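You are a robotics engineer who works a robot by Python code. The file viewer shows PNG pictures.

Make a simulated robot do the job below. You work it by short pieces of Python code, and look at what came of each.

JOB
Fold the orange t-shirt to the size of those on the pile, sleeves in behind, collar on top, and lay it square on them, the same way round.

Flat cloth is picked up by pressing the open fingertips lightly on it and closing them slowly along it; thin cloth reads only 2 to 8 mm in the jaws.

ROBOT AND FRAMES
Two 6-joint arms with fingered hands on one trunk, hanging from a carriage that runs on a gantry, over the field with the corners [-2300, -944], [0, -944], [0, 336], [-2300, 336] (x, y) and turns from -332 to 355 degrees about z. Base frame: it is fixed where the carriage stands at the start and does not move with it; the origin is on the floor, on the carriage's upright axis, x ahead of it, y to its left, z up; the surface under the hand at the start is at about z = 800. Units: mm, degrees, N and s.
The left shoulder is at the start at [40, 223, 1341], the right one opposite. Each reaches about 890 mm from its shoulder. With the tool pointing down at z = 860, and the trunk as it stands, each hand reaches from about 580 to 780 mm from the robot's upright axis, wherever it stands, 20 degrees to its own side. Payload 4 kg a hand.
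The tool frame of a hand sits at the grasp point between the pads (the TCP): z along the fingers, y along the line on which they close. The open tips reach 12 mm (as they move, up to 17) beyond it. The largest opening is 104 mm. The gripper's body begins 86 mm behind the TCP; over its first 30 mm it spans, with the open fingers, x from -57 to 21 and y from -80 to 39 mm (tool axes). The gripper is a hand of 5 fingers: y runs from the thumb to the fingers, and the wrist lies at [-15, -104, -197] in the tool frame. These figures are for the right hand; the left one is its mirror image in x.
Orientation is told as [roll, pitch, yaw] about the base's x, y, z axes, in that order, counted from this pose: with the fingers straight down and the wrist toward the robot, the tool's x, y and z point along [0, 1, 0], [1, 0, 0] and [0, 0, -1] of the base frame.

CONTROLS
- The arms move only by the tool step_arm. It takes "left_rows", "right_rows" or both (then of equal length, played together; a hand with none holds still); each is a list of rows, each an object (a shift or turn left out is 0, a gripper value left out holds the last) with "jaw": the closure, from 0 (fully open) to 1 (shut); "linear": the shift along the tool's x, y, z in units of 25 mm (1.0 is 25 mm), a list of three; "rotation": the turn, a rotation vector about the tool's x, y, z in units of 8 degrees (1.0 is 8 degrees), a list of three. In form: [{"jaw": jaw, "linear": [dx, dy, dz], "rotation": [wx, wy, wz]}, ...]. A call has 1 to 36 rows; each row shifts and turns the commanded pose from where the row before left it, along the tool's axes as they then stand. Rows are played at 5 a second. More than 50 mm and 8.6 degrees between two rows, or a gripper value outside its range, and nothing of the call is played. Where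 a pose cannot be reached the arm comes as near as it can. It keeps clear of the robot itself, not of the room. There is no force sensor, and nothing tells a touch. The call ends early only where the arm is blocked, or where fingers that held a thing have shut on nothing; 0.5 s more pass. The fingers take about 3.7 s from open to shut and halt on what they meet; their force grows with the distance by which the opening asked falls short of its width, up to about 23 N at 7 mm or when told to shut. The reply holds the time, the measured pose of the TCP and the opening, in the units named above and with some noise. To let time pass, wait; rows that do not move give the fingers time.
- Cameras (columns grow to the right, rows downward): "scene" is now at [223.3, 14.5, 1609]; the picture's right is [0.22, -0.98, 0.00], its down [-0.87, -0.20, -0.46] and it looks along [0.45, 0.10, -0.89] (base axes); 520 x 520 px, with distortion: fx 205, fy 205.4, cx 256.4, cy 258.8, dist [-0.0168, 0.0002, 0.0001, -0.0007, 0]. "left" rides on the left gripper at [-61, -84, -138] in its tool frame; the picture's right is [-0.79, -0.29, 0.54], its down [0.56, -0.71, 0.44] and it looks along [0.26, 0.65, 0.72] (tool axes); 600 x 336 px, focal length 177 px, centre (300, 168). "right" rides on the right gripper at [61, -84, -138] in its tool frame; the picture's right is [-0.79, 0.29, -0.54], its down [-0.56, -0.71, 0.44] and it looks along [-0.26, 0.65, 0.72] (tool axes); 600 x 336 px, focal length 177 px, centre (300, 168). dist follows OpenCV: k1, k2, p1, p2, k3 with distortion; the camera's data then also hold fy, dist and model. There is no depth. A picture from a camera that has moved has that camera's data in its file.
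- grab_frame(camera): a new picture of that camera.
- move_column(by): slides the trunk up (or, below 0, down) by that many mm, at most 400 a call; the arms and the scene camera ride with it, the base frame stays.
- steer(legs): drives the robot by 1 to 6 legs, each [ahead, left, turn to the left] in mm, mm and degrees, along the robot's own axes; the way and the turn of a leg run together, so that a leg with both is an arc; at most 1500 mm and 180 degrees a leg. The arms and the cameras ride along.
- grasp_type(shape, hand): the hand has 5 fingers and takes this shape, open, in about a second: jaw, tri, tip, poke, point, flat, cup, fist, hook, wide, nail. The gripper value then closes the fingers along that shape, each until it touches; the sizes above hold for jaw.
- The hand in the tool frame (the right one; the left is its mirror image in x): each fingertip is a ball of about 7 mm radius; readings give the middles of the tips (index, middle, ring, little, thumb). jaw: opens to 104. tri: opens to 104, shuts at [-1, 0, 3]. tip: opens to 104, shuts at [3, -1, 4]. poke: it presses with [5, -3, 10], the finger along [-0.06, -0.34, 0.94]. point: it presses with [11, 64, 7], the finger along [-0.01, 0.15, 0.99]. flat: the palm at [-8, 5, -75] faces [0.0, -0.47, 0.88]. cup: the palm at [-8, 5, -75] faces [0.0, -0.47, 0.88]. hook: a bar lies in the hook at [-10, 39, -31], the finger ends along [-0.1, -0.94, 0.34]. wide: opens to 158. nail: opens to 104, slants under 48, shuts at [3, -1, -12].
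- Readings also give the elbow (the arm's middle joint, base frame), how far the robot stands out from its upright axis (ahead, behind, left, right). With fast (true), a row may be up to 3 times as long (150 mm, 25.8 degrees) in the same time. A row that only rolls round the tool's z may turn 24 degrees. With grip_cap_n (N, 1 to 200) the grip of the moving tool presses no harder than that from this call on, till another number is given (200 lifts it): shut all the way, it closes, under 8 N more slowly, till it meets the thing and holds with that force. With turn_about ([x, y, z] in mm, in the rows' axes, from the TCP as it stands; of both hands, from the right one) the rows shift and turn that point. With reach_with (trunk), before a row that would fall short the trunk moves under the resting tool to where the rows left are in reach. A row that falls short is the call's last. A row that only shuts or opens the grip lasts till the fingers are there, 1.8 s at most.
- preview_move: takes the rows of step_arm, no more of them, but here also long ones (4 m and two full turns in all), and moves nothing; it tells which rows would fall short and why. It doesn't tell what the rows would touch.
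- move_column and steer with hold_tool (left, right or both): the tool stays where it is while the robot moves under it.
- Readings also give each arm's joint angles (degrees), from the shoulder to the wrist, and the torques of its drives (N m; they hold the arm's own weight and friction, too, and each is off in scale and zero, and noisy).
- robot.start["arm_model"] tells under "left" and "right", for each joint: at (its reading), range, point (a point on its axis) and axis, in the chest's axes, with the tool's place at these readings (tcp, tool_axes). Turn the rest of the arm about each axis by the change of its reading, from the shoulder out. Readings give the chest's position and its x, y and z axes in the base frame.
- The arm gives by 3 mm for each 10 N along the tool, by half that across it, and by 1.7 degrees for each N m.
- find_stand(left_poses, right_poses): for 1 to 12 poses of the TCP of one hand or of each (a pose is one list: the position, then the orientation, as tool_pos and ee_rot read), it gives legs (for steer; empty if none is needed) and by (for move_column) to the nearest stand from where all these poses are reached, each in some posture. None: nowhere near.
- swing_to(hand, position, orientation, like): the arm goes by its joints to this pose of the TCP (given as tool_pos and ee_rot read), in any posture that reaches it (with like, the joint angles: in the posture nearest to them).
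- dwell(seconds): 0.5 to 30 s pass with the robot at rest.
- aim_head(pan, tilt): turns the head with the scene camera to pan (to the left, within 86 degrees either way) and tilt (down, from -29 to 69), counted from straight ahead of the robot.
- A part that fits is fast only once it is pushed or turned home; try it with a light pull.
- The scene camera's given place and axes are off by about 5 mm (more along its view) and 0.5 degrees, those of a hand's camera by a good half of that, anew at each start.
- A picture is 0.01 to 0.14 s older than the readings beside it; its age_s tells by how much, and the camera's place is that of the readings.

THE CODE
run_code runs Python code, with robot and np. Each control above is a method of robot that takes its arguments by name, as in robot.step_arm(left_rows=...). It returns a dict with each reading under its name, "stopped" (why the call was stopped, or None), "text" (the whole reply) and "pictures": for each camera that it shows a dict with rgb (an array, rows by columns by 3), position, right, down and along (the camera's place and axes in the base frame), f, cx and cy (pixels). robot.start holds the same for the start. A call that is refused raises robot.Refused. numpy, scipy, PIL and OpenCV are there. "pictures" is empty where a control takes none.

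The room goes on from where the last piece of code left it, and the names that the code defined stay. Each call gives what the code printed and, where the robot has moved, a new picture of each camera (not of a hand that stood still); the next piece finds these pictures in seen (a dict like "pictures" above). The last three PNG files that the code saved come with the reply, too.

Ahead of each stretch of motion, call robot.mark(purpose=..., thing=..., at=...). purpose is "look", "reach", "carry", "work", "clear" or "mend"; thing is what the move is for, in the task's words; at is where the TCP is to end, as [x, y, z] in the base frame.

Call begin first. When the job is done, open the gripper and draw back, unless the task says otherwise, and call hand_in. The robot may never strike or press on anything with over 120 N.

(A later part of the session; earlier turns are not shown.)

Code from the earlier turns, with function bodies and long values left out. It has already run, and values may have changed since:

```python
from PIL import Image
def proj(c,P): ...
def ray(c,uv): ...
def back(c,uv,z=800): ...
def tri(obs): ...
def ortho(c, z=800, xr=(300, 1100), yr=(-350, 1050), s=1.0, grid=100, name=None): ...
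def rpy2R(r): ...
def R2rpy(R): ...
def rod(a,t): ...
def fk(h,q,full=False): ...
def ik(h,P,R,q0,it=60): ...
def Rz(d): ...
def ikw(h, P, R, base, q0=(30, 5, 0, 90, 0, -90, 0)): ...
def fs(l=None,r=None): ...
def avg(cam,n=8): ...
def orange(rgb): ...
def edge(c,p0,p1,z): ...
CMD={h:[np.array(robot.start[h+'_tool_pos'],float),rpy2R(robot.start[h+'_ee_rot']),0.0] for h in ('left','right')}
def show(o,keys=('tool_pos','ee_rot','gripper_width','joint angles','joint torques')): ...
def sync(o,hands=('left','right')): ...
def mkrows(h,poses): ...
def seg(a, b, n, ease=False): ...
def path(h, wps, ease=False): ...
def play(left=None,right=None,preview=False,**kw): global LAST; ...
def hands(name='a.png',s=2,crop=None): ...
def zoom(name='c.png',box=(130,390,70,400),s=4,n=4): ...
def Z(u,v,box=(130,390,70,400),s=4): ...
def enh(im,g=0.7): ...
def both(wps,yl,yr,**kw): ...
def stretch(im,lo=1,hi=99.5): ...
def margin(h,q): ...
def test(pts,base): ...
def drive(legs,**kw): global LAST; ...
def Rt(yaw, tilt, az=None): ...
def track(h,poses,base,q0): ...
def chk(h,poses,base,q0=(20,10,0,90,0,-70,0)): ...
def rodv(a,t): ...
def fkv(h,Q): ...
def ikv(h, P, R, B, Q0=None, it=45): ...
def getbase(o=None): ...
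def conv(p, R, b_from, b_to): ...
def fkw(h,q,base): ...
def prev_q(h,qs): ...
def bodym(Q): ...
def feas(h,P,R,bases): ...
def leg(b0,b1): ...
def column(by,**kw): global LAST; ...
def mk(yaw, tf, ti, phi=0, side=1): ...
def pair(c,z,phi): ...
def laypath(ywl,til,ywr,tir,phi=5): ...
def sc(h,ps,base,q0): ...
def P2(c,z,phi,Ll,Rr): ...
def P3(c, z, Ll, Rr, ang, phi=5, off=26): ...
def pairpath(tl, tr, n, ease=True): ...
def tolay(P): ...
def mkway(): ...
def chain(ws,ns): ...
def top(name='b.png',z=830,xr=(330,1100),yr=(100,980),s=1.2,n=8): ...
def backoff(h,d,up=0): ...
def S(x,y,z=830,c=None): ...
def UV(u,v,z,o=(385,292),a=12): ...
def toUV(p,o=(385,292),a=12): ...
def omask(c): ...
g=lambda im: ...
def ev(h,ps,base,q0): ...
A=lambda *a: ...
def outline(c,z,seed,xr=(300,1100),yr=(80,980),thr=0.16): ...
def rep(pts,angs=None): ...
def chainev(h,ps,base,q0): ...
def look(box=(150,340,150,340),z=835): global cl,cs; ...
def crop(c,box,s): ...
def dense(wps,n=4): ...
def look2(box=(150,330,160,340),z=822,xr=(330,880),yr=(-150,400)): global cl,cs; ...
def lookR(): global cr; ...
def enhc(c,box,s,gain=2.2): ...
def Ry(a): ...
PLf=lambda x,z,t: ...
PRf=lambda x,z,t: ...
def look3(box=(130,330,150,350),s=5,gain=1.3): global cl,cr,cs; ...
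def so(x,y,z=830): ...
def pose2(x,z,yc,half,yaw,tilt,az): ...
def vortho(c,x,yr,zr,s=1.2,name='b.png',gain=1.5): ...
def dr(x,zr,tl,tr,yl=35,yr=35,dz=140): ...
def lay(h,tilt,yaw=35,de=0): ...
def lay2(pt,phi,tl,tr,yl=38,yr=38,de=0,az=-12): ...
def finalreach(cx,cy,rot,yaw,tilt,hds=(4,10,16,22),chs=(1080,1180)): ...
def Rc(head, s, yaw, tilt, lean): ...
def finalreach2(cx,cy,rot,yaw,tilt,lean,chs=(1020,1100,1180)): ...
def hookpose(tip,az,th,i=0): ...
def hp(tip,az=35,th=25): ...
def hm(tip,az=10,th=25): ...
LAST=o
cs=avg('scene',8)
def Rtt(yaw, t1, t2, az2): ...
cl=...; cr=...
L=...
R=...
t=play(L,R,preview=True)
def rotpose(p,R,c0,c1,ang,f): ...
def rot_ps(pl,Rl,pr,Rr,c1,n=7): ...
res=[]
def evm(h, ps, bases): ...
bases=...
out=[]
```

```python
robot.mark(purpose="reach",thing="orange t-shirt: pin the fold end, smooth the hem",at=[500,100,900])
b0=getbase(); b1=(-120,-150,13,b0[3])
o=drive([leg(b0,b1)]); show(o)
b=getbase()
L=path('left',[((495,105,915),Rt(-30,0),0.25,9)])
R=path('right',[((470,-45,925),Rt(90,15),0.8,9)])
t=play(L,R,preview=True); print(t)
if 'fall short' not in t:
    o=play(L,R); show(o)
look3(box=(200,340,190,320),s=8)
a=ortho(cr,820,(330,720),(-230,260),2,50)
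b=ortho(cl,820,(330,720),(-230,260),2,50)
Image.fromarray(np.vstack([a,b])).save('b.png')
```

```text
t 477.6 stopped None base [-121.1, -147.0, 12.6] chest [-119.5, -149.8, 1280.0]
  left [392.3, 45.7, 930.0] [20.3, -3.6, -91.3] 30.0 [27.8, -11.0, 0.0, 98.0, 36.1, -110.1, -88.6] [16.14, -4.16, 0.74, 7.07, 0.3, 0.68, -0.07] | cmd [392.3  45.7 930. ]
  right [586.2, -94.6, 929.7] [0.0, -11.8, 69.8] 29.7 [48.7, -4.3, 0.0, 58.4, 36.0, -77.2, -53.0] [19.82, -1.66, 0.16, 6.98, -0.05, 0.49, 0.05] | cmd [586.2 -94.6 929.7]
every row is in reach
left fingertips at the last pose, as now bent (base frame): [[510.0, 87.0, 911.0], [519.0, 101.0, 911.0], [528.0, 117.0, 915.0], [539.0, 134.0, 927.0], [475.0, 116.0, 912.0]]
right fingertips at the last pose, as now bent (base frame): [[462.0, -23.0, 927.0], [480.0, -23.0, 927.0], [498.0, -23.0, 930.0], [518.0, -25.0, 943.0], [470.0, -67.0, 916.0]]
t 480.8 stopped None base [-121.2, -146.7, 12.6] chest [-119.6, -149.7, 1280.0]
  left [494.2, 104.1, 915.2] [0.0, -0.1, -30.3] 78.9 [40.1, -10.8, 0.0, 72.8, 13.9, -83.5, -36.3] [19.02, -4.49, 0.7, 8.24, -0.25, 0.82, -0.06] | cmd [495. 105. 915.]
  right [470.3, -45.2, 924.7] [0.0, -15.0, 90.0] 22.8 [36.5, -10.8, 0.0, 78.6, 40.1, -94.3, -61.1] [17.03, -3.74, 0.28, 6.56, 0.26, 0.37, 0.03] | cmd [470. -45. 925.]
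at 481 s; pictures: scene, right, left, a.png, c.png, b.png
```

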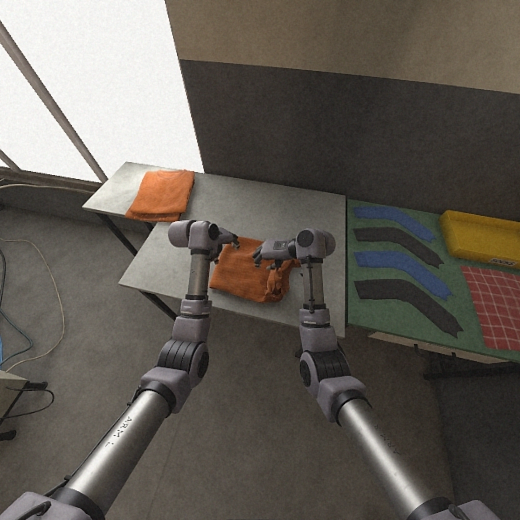

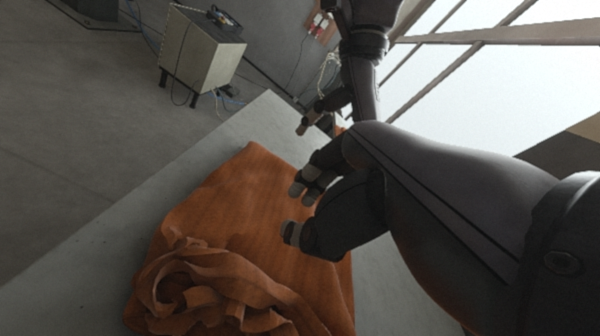

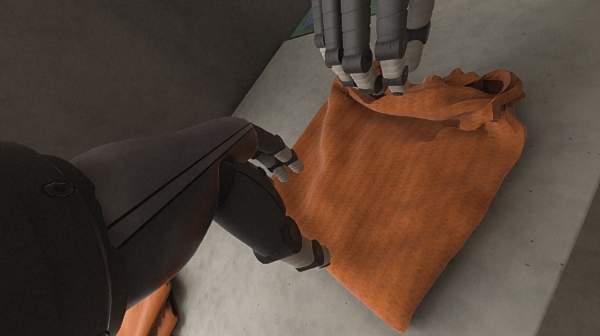

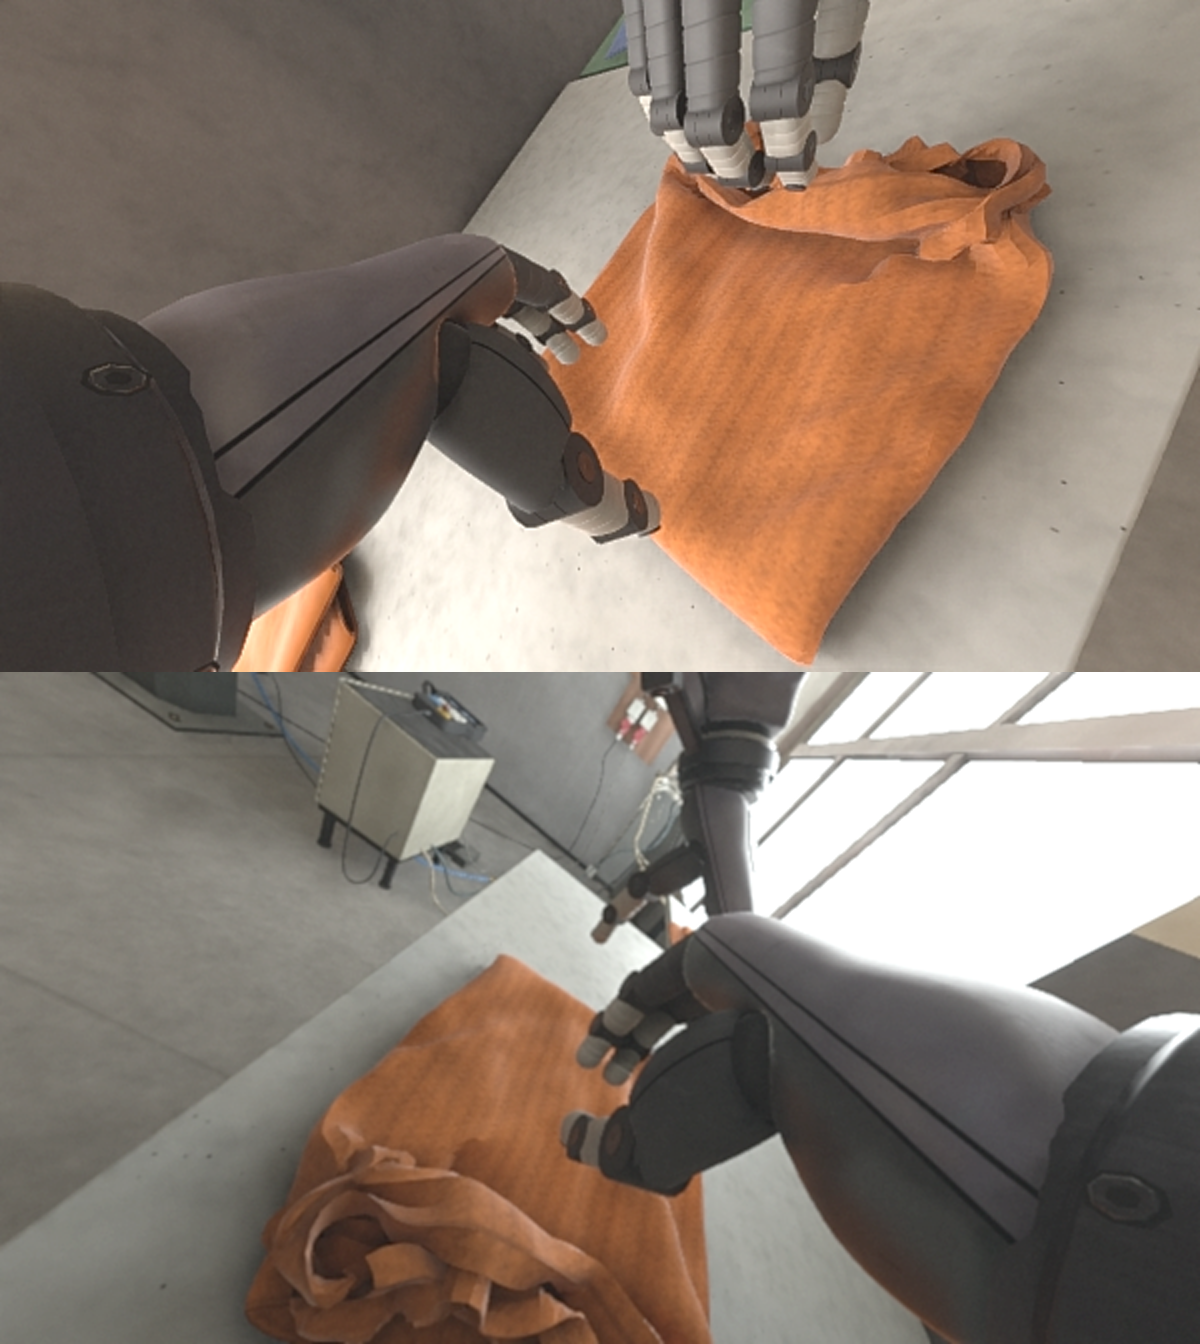

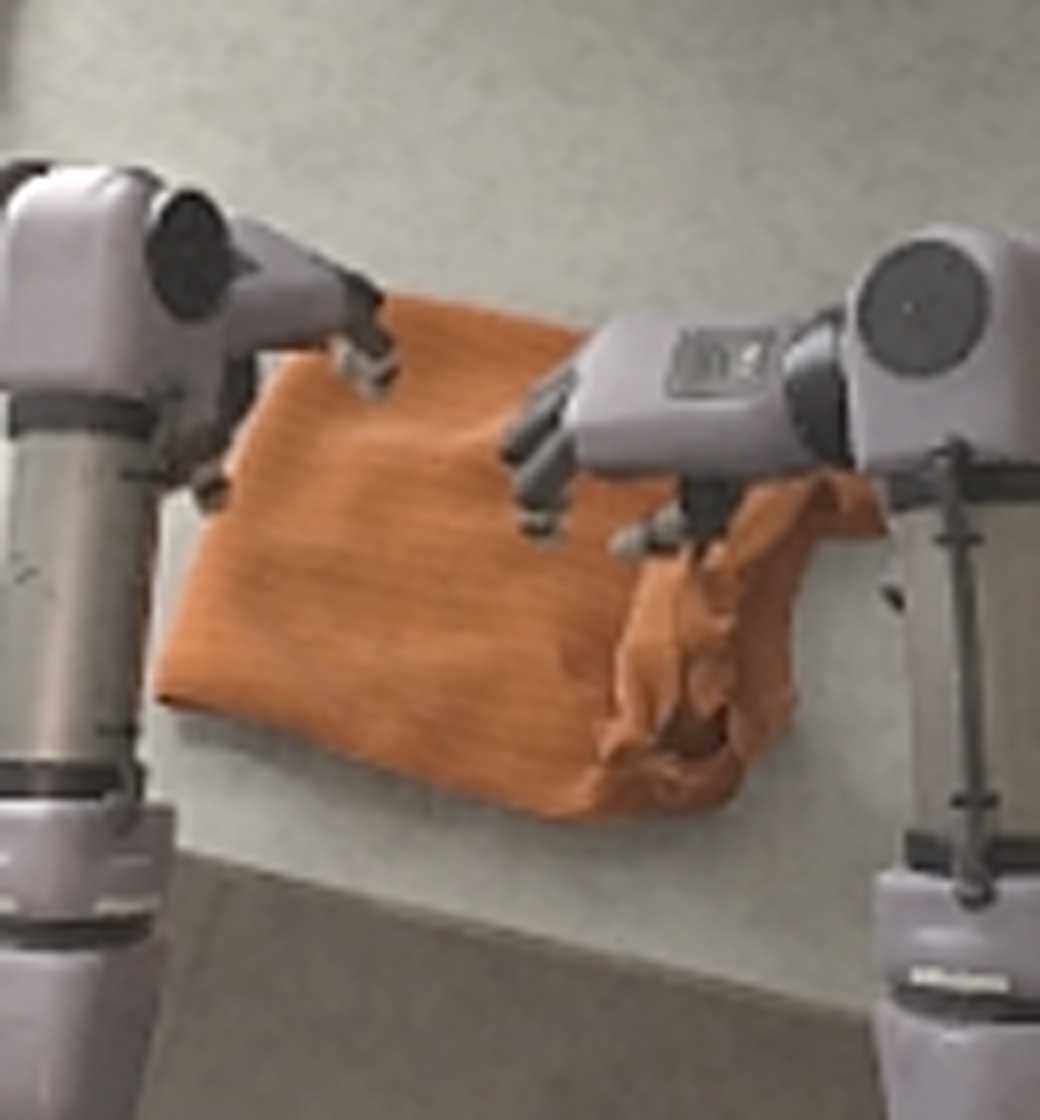

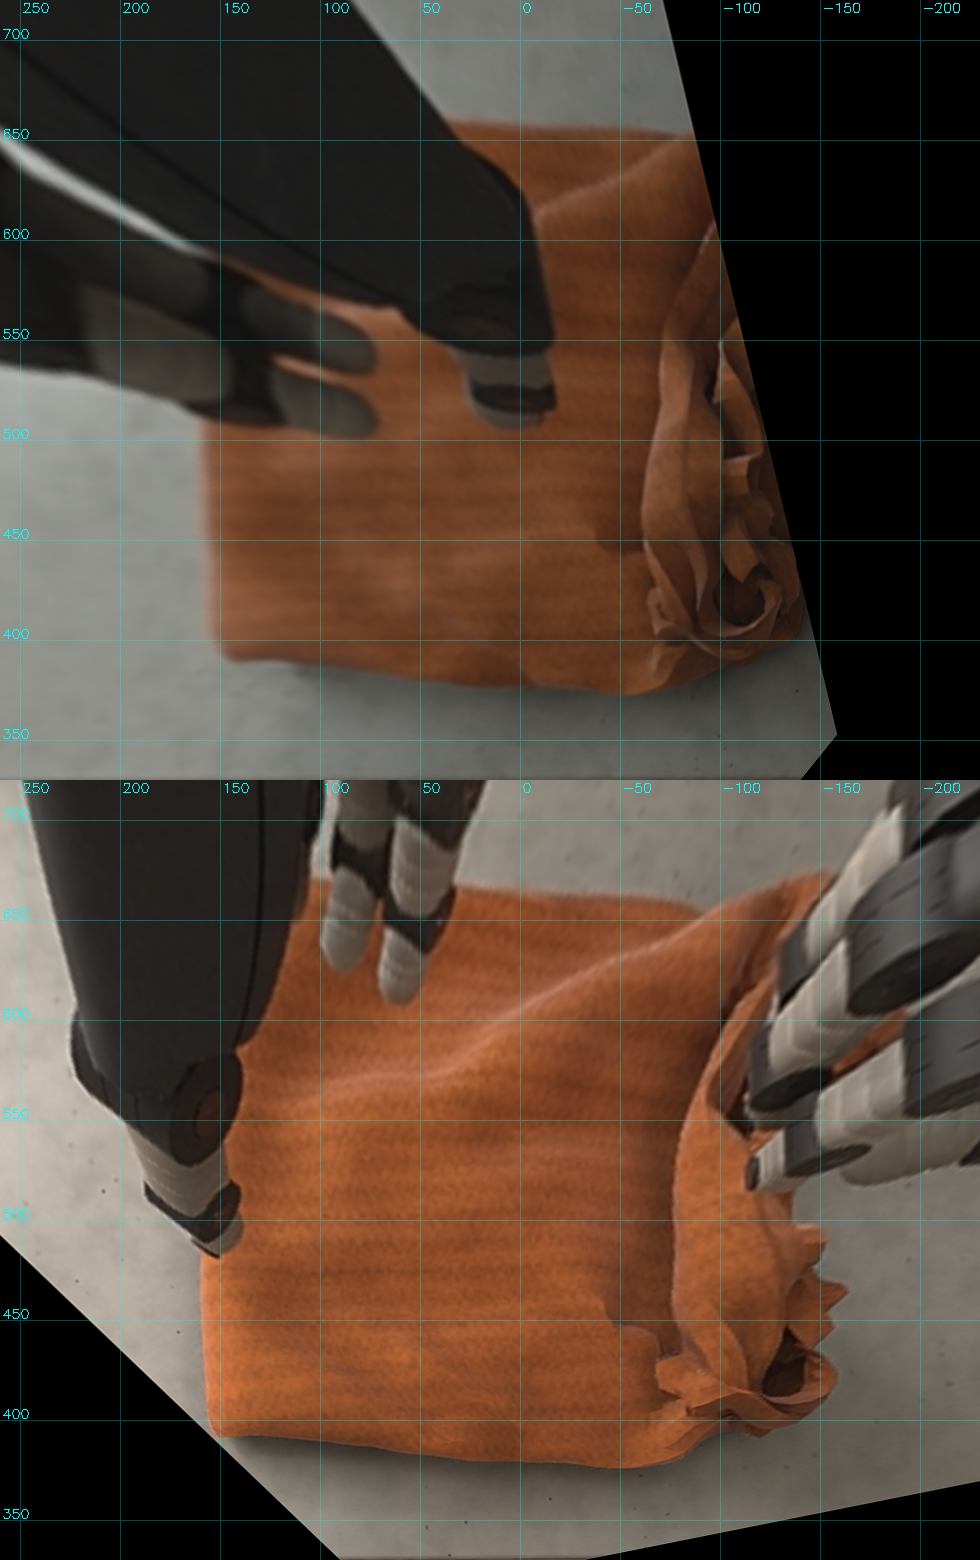

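```python
robot.mark(purpose="work",thing="orange t-shirt: stroke the hem pleat flat",at=[440,-150,826])
RR=Rt(90,15)
L=path('left',[((485,108,840),None,None,4),((485,108,816),None,None,3),(None,None,None,12)])
R=path('right',[((446,-32,870),RR,1.0,4),((442,-30,826),None,None,3),((440,-150,825),None,None,9),((440,-160,880),None,None,3)])
t=play(L,R,preview=True); print(t)
if 'fall short' not in t:
    o=play(L,R); show(o)
look3(box=(200,340,190,320),s=8)
a=ortho(cr,820,(330,720),(-230,260),2,50)
b=ortho(cl,820,(330,720),(-230,260),2,50)
Image.fromarray(np.vstack([a,b])).save('b.png')
```

```text
every row is in reach
left fingertips at the last pose, as now bent (base frame): [[519.0, 75.0, 812.0], [529.0, 93.0, 812.0], [539.0, 110.0, 816.0], [550.0, 131.0, 830.0], [444.0, 131.0, 813.0]]
right fingertips at the last pose, as now bent (base frame): [[433.0, -143.0, 880.0], [450.0, -142.0, 881.0], [467.0, -143.0, 885.0], [487.0, -145.0, 896.0], [440.0, -177.0, 872.0]]
t 485.1 stopped None base [-121.2, -146.7, 12.6] chest [-119.3, -149.5, 1280.0]
  left [486.1, 107.4, 819.9] [0.1, -0.6, -30.4] 78.2 [35.7, -9.0, 0.0, 63.2, 16.7, -70.0, -41.6] [14.13, -2.86, 0.44, 4.87, -0.66, 0.48, -0.18] | cmd [485. 108. 816.]
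  right [440.5, -160.4, 879.6] [-0.1, -15.0, 90.0] 0.0 [24.7, 3.7, 0.0, 90.8, 54.2, -96.1, -62.2] [14.91, 0.79, 0.17, 6.59, 0.36, 0.29, 0.08] | cmd [ 440. -160.  880.]
at 485 s; pictures: scene, right, left, a.png, c.png, b.png
```

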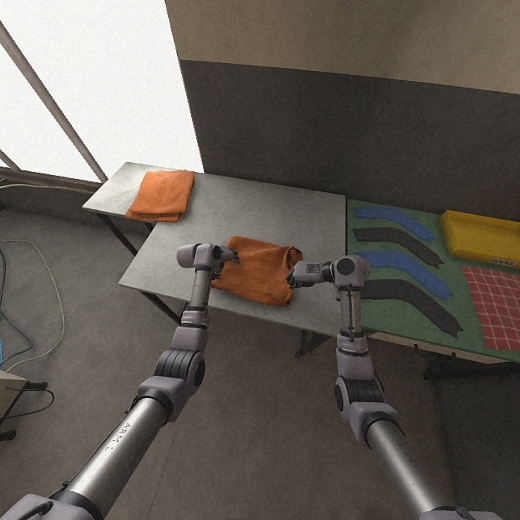

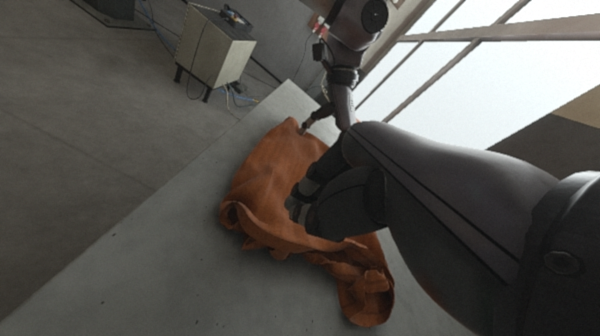

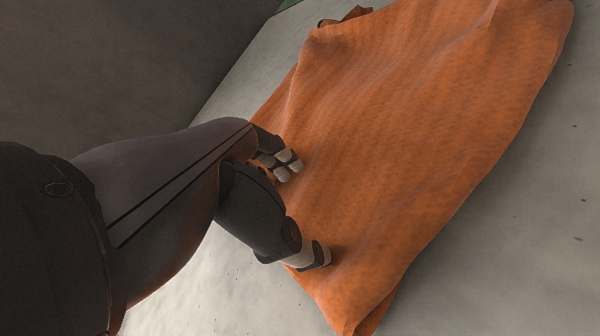

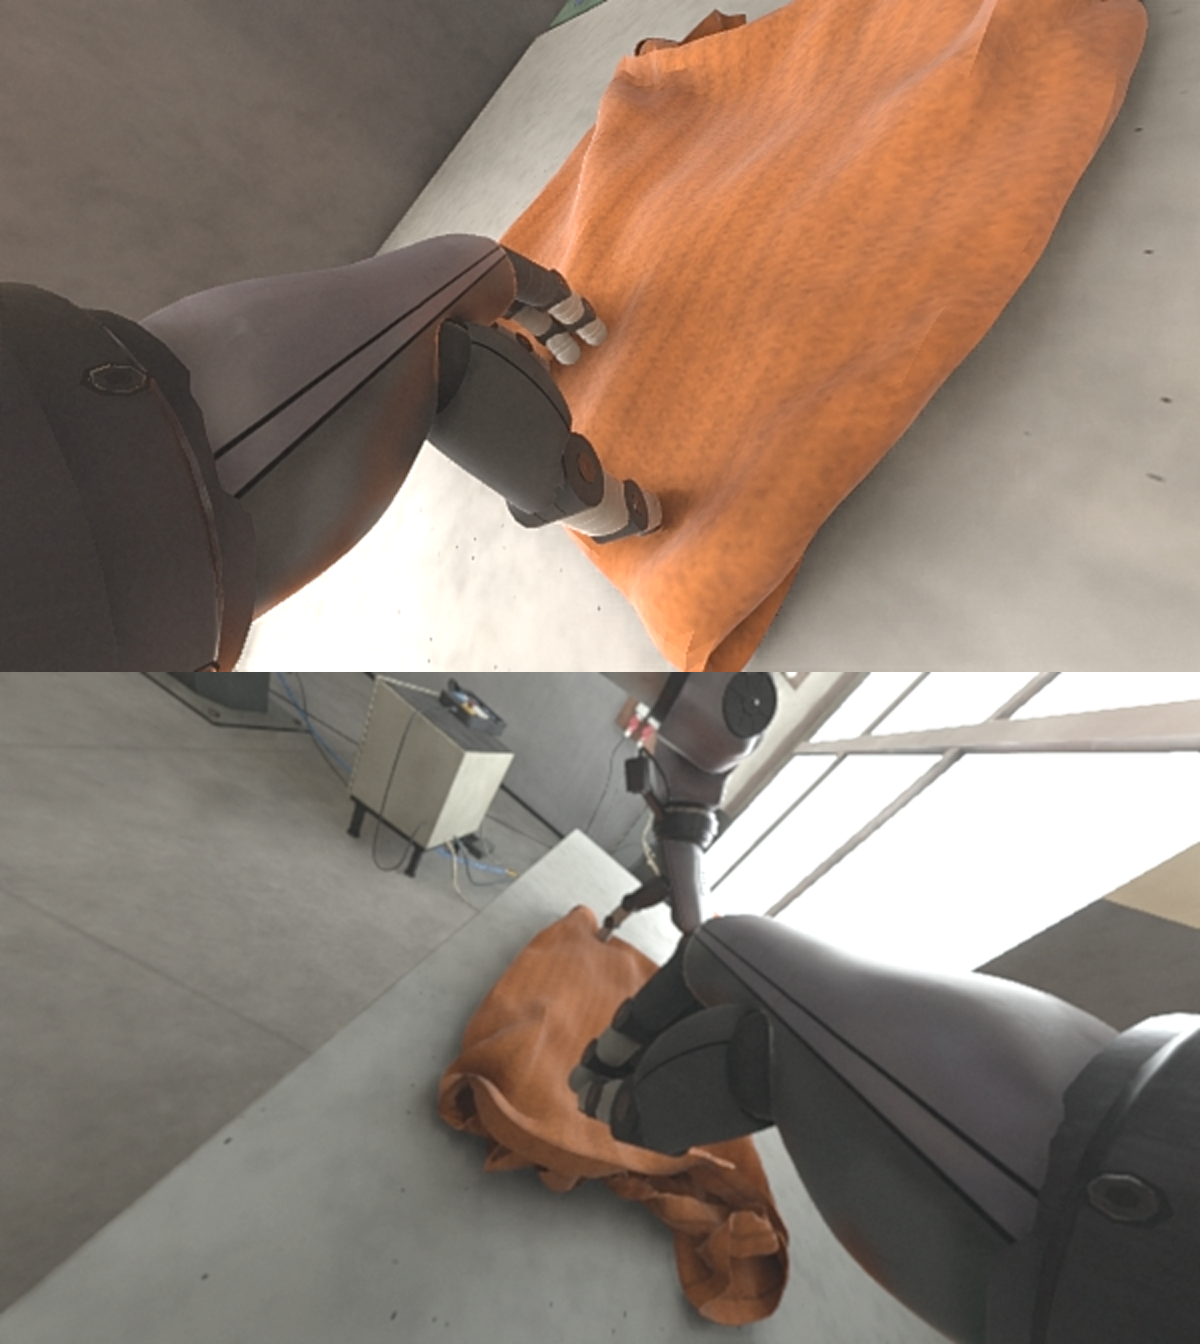

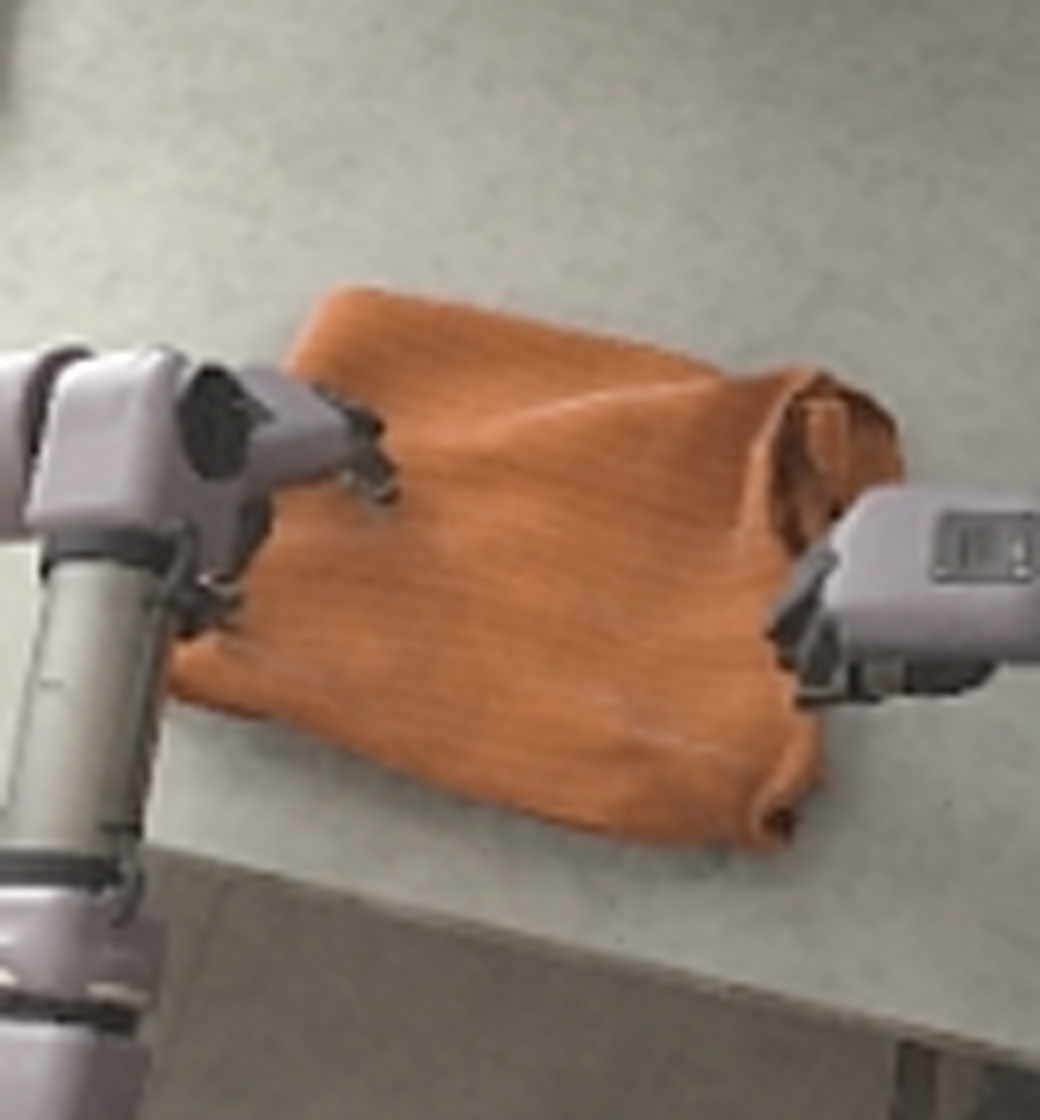

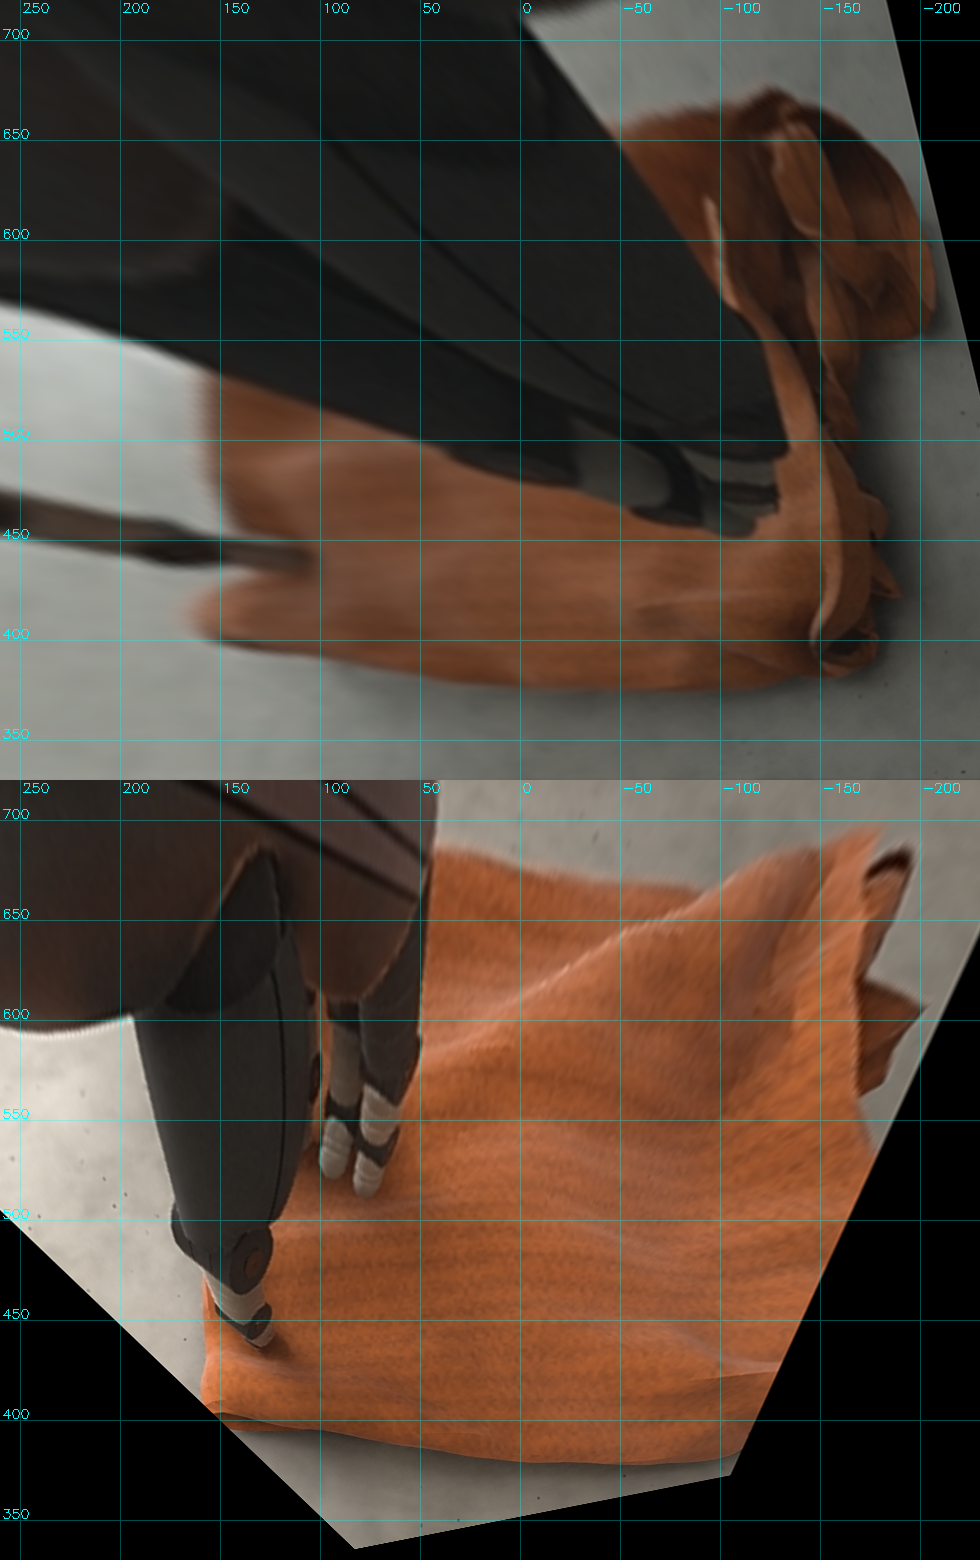

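```python
robot.mark(purpose="work",thing="orange t-shirt: stroke the far part of the hem flat",at=[570,-150,826])
RR=Rt(90,15)
R=path('right',[((520,-70,885),RR,1.0,4),((570,-40,850),None,None,3),((570,-45,826),None,None,2),((570,-148,825),None,None,8),((560,-165,885),None,None,3)])
t=play(None,R,preview=True); print(t)
if 'fall short' not in t:
    o=play(None,R); show(o)
look3(box=(200,340,190,320),s=8)
a=ortho(cr,820,(330,720),(-230,260),2,50)
b=ortho(cs,820,(330,720),(-230,260),2,50)
Image.fromarray(np.vstack([a,b])).save('b.png')
```

```text
right hand would fall short: row 6, 7, 8, 9 (row 6: the arm is stretched; short by 5.0 mm and 0.0 degrees; another posture of the arm reaches the last pose; with reach_with the robot looks for a place from which the rows are in reach)
right fingertips at the last pose, as now bent (base frame): [[554.0, -161.0, 882.0], [570.0, -161.0, 882.0], [586.0, -163.0, 885.0], [604.0, -164.0, 898.0], [562.0, -167.0, 882.0]]
at 486 s; pictures: scene, a.png, c.png, b.png
```

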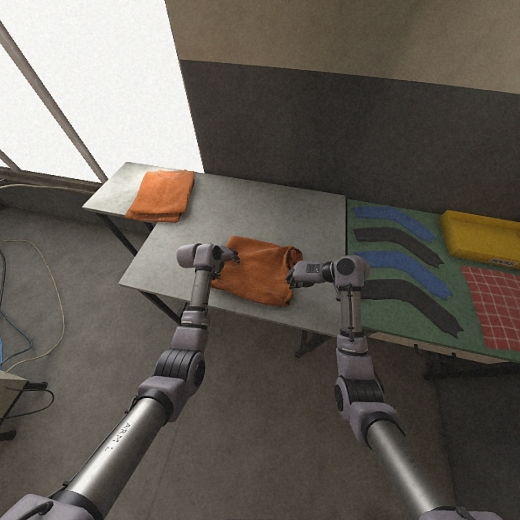

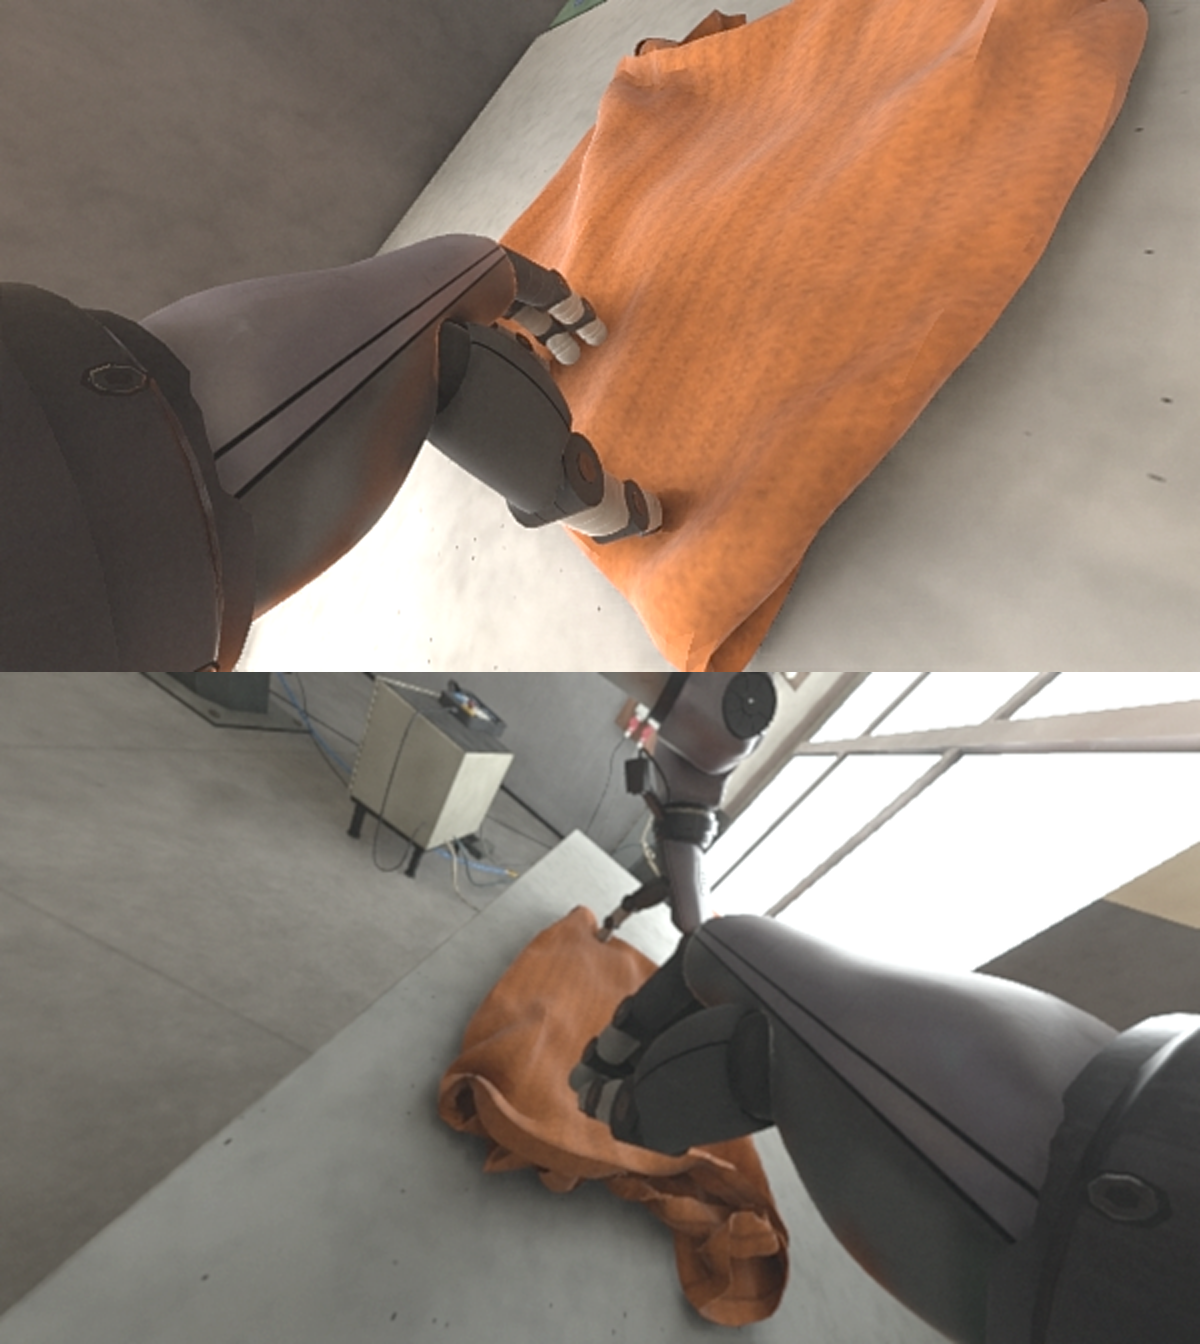

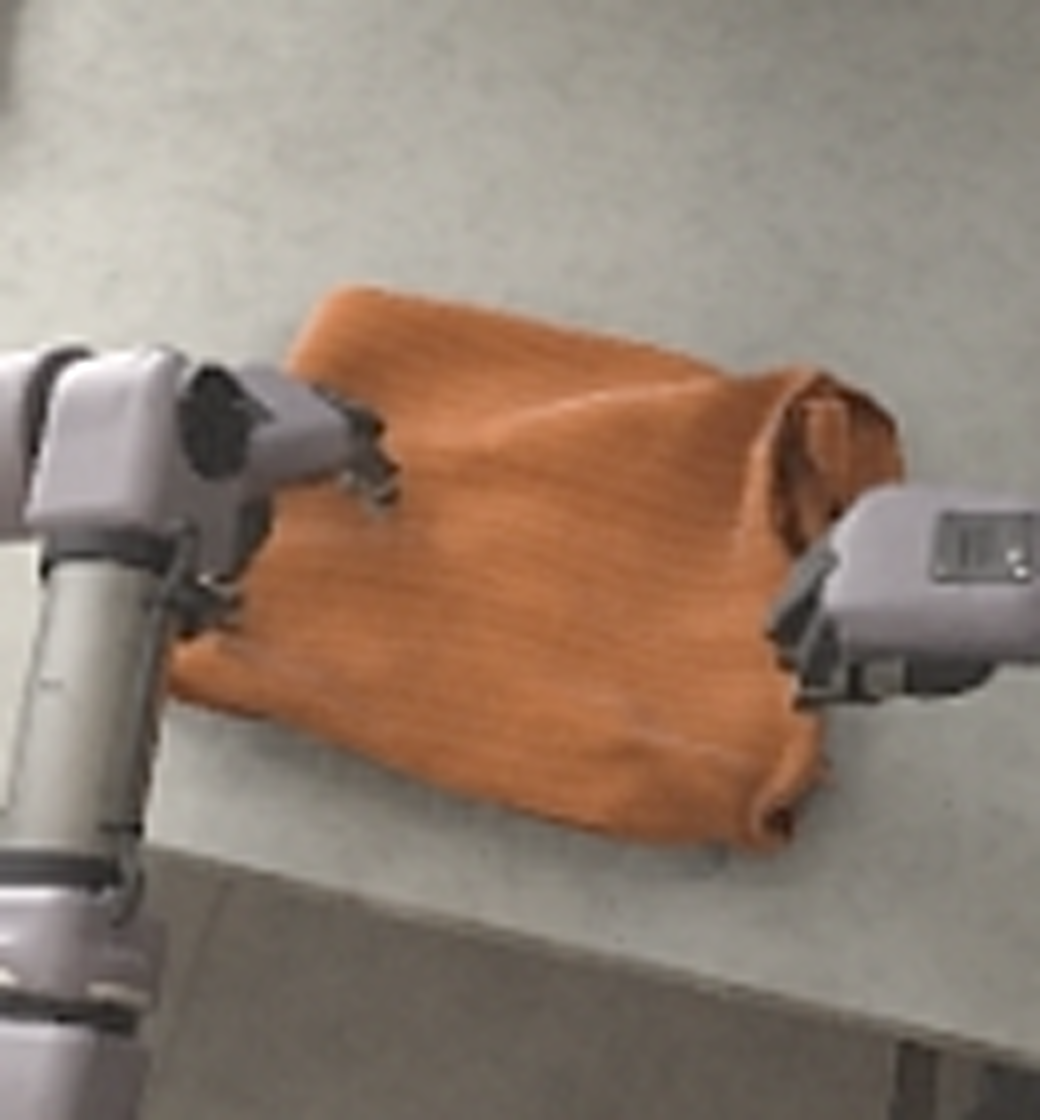

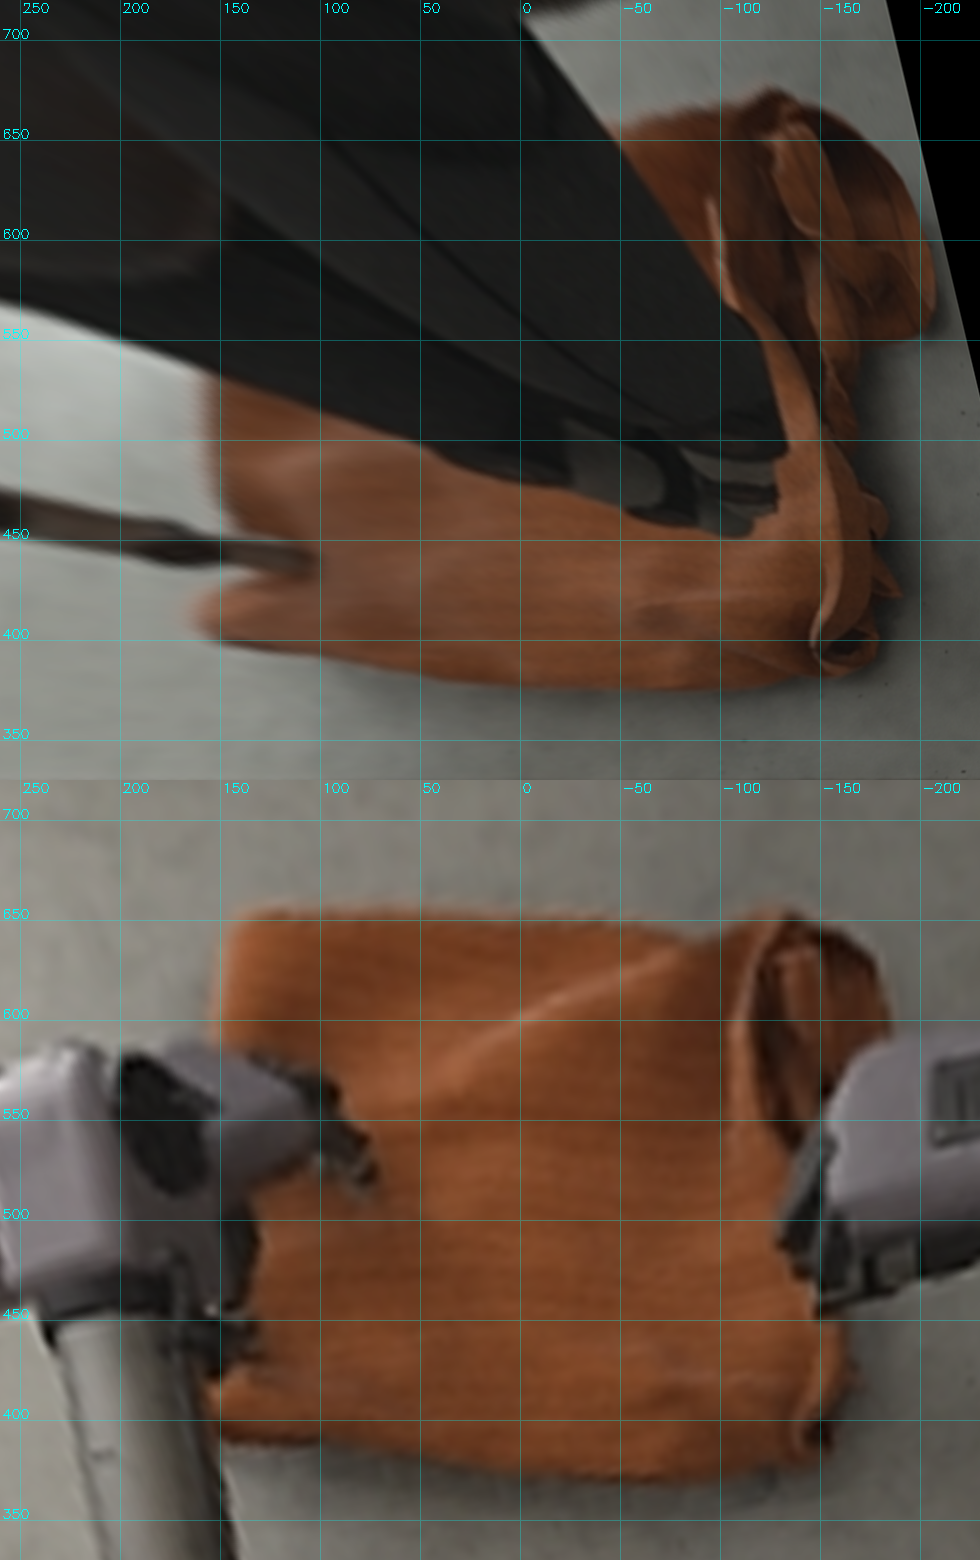

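```python
RR=Rt(62,15)
R=path('right',[((520,-85,890),Rt(75,15),1.0,4),((578,-62,855),RR,None,3),((580,-66,827),None,None,2),((582,-150,825),None,None,7),((570,-165,885),None,None,3)])
t=play(None,R,preview=True); print(t)
if 'fall short' not in t:
    o=play(None,R); show(o)
    look3(box=(200,340,190,320),s=8)
    a=ortho(cr,820,(330,720),(-230,260),2,50)
    b=ortho(cs,820,(330,720),(-230,260),2,50)
    Image.fromarray(np.vstack([a,b])).save('b.png')
```

```text
every row is in reach
right fingertips at the last pose, as now bent (base frame): [[568.0, -157.0, 881.0], [581.0, -166.0, 882.0], [595.0, -175.0, 884.0], [610.0, -185.0, 897.0], [570.0, -168.0, 882.0]]
t 489.8 stopped None base [-121.2, -146.7, 12.6] chest [-119.2, -149.5, 1280.0]
  left [486.2, 107.5, 819.9] [0.1, -0.6, -30.4] 78.5 [35.7, -9.0, 0.0, 63.1, 16.7, -70.0, -41.5] [14.52, -3.0, 0.67, 5.15, -0.66, 0.33, -0.17] | cmd [485. 108. 816.]
  right [570.5, -164.6, 884.9] [0.0, -15.1, 61.9] 0.0 [35.8, 2.6, 0.0, 72.1, 41.3, -72.9, -49.5] [18.01, 1.06, 0.25, 6.89, 0.08, 0.48, -0.02] | cmd [ 570. -165.  885.]
at 490 s; pictures: scene, right, a.png, c.png, b.png
```

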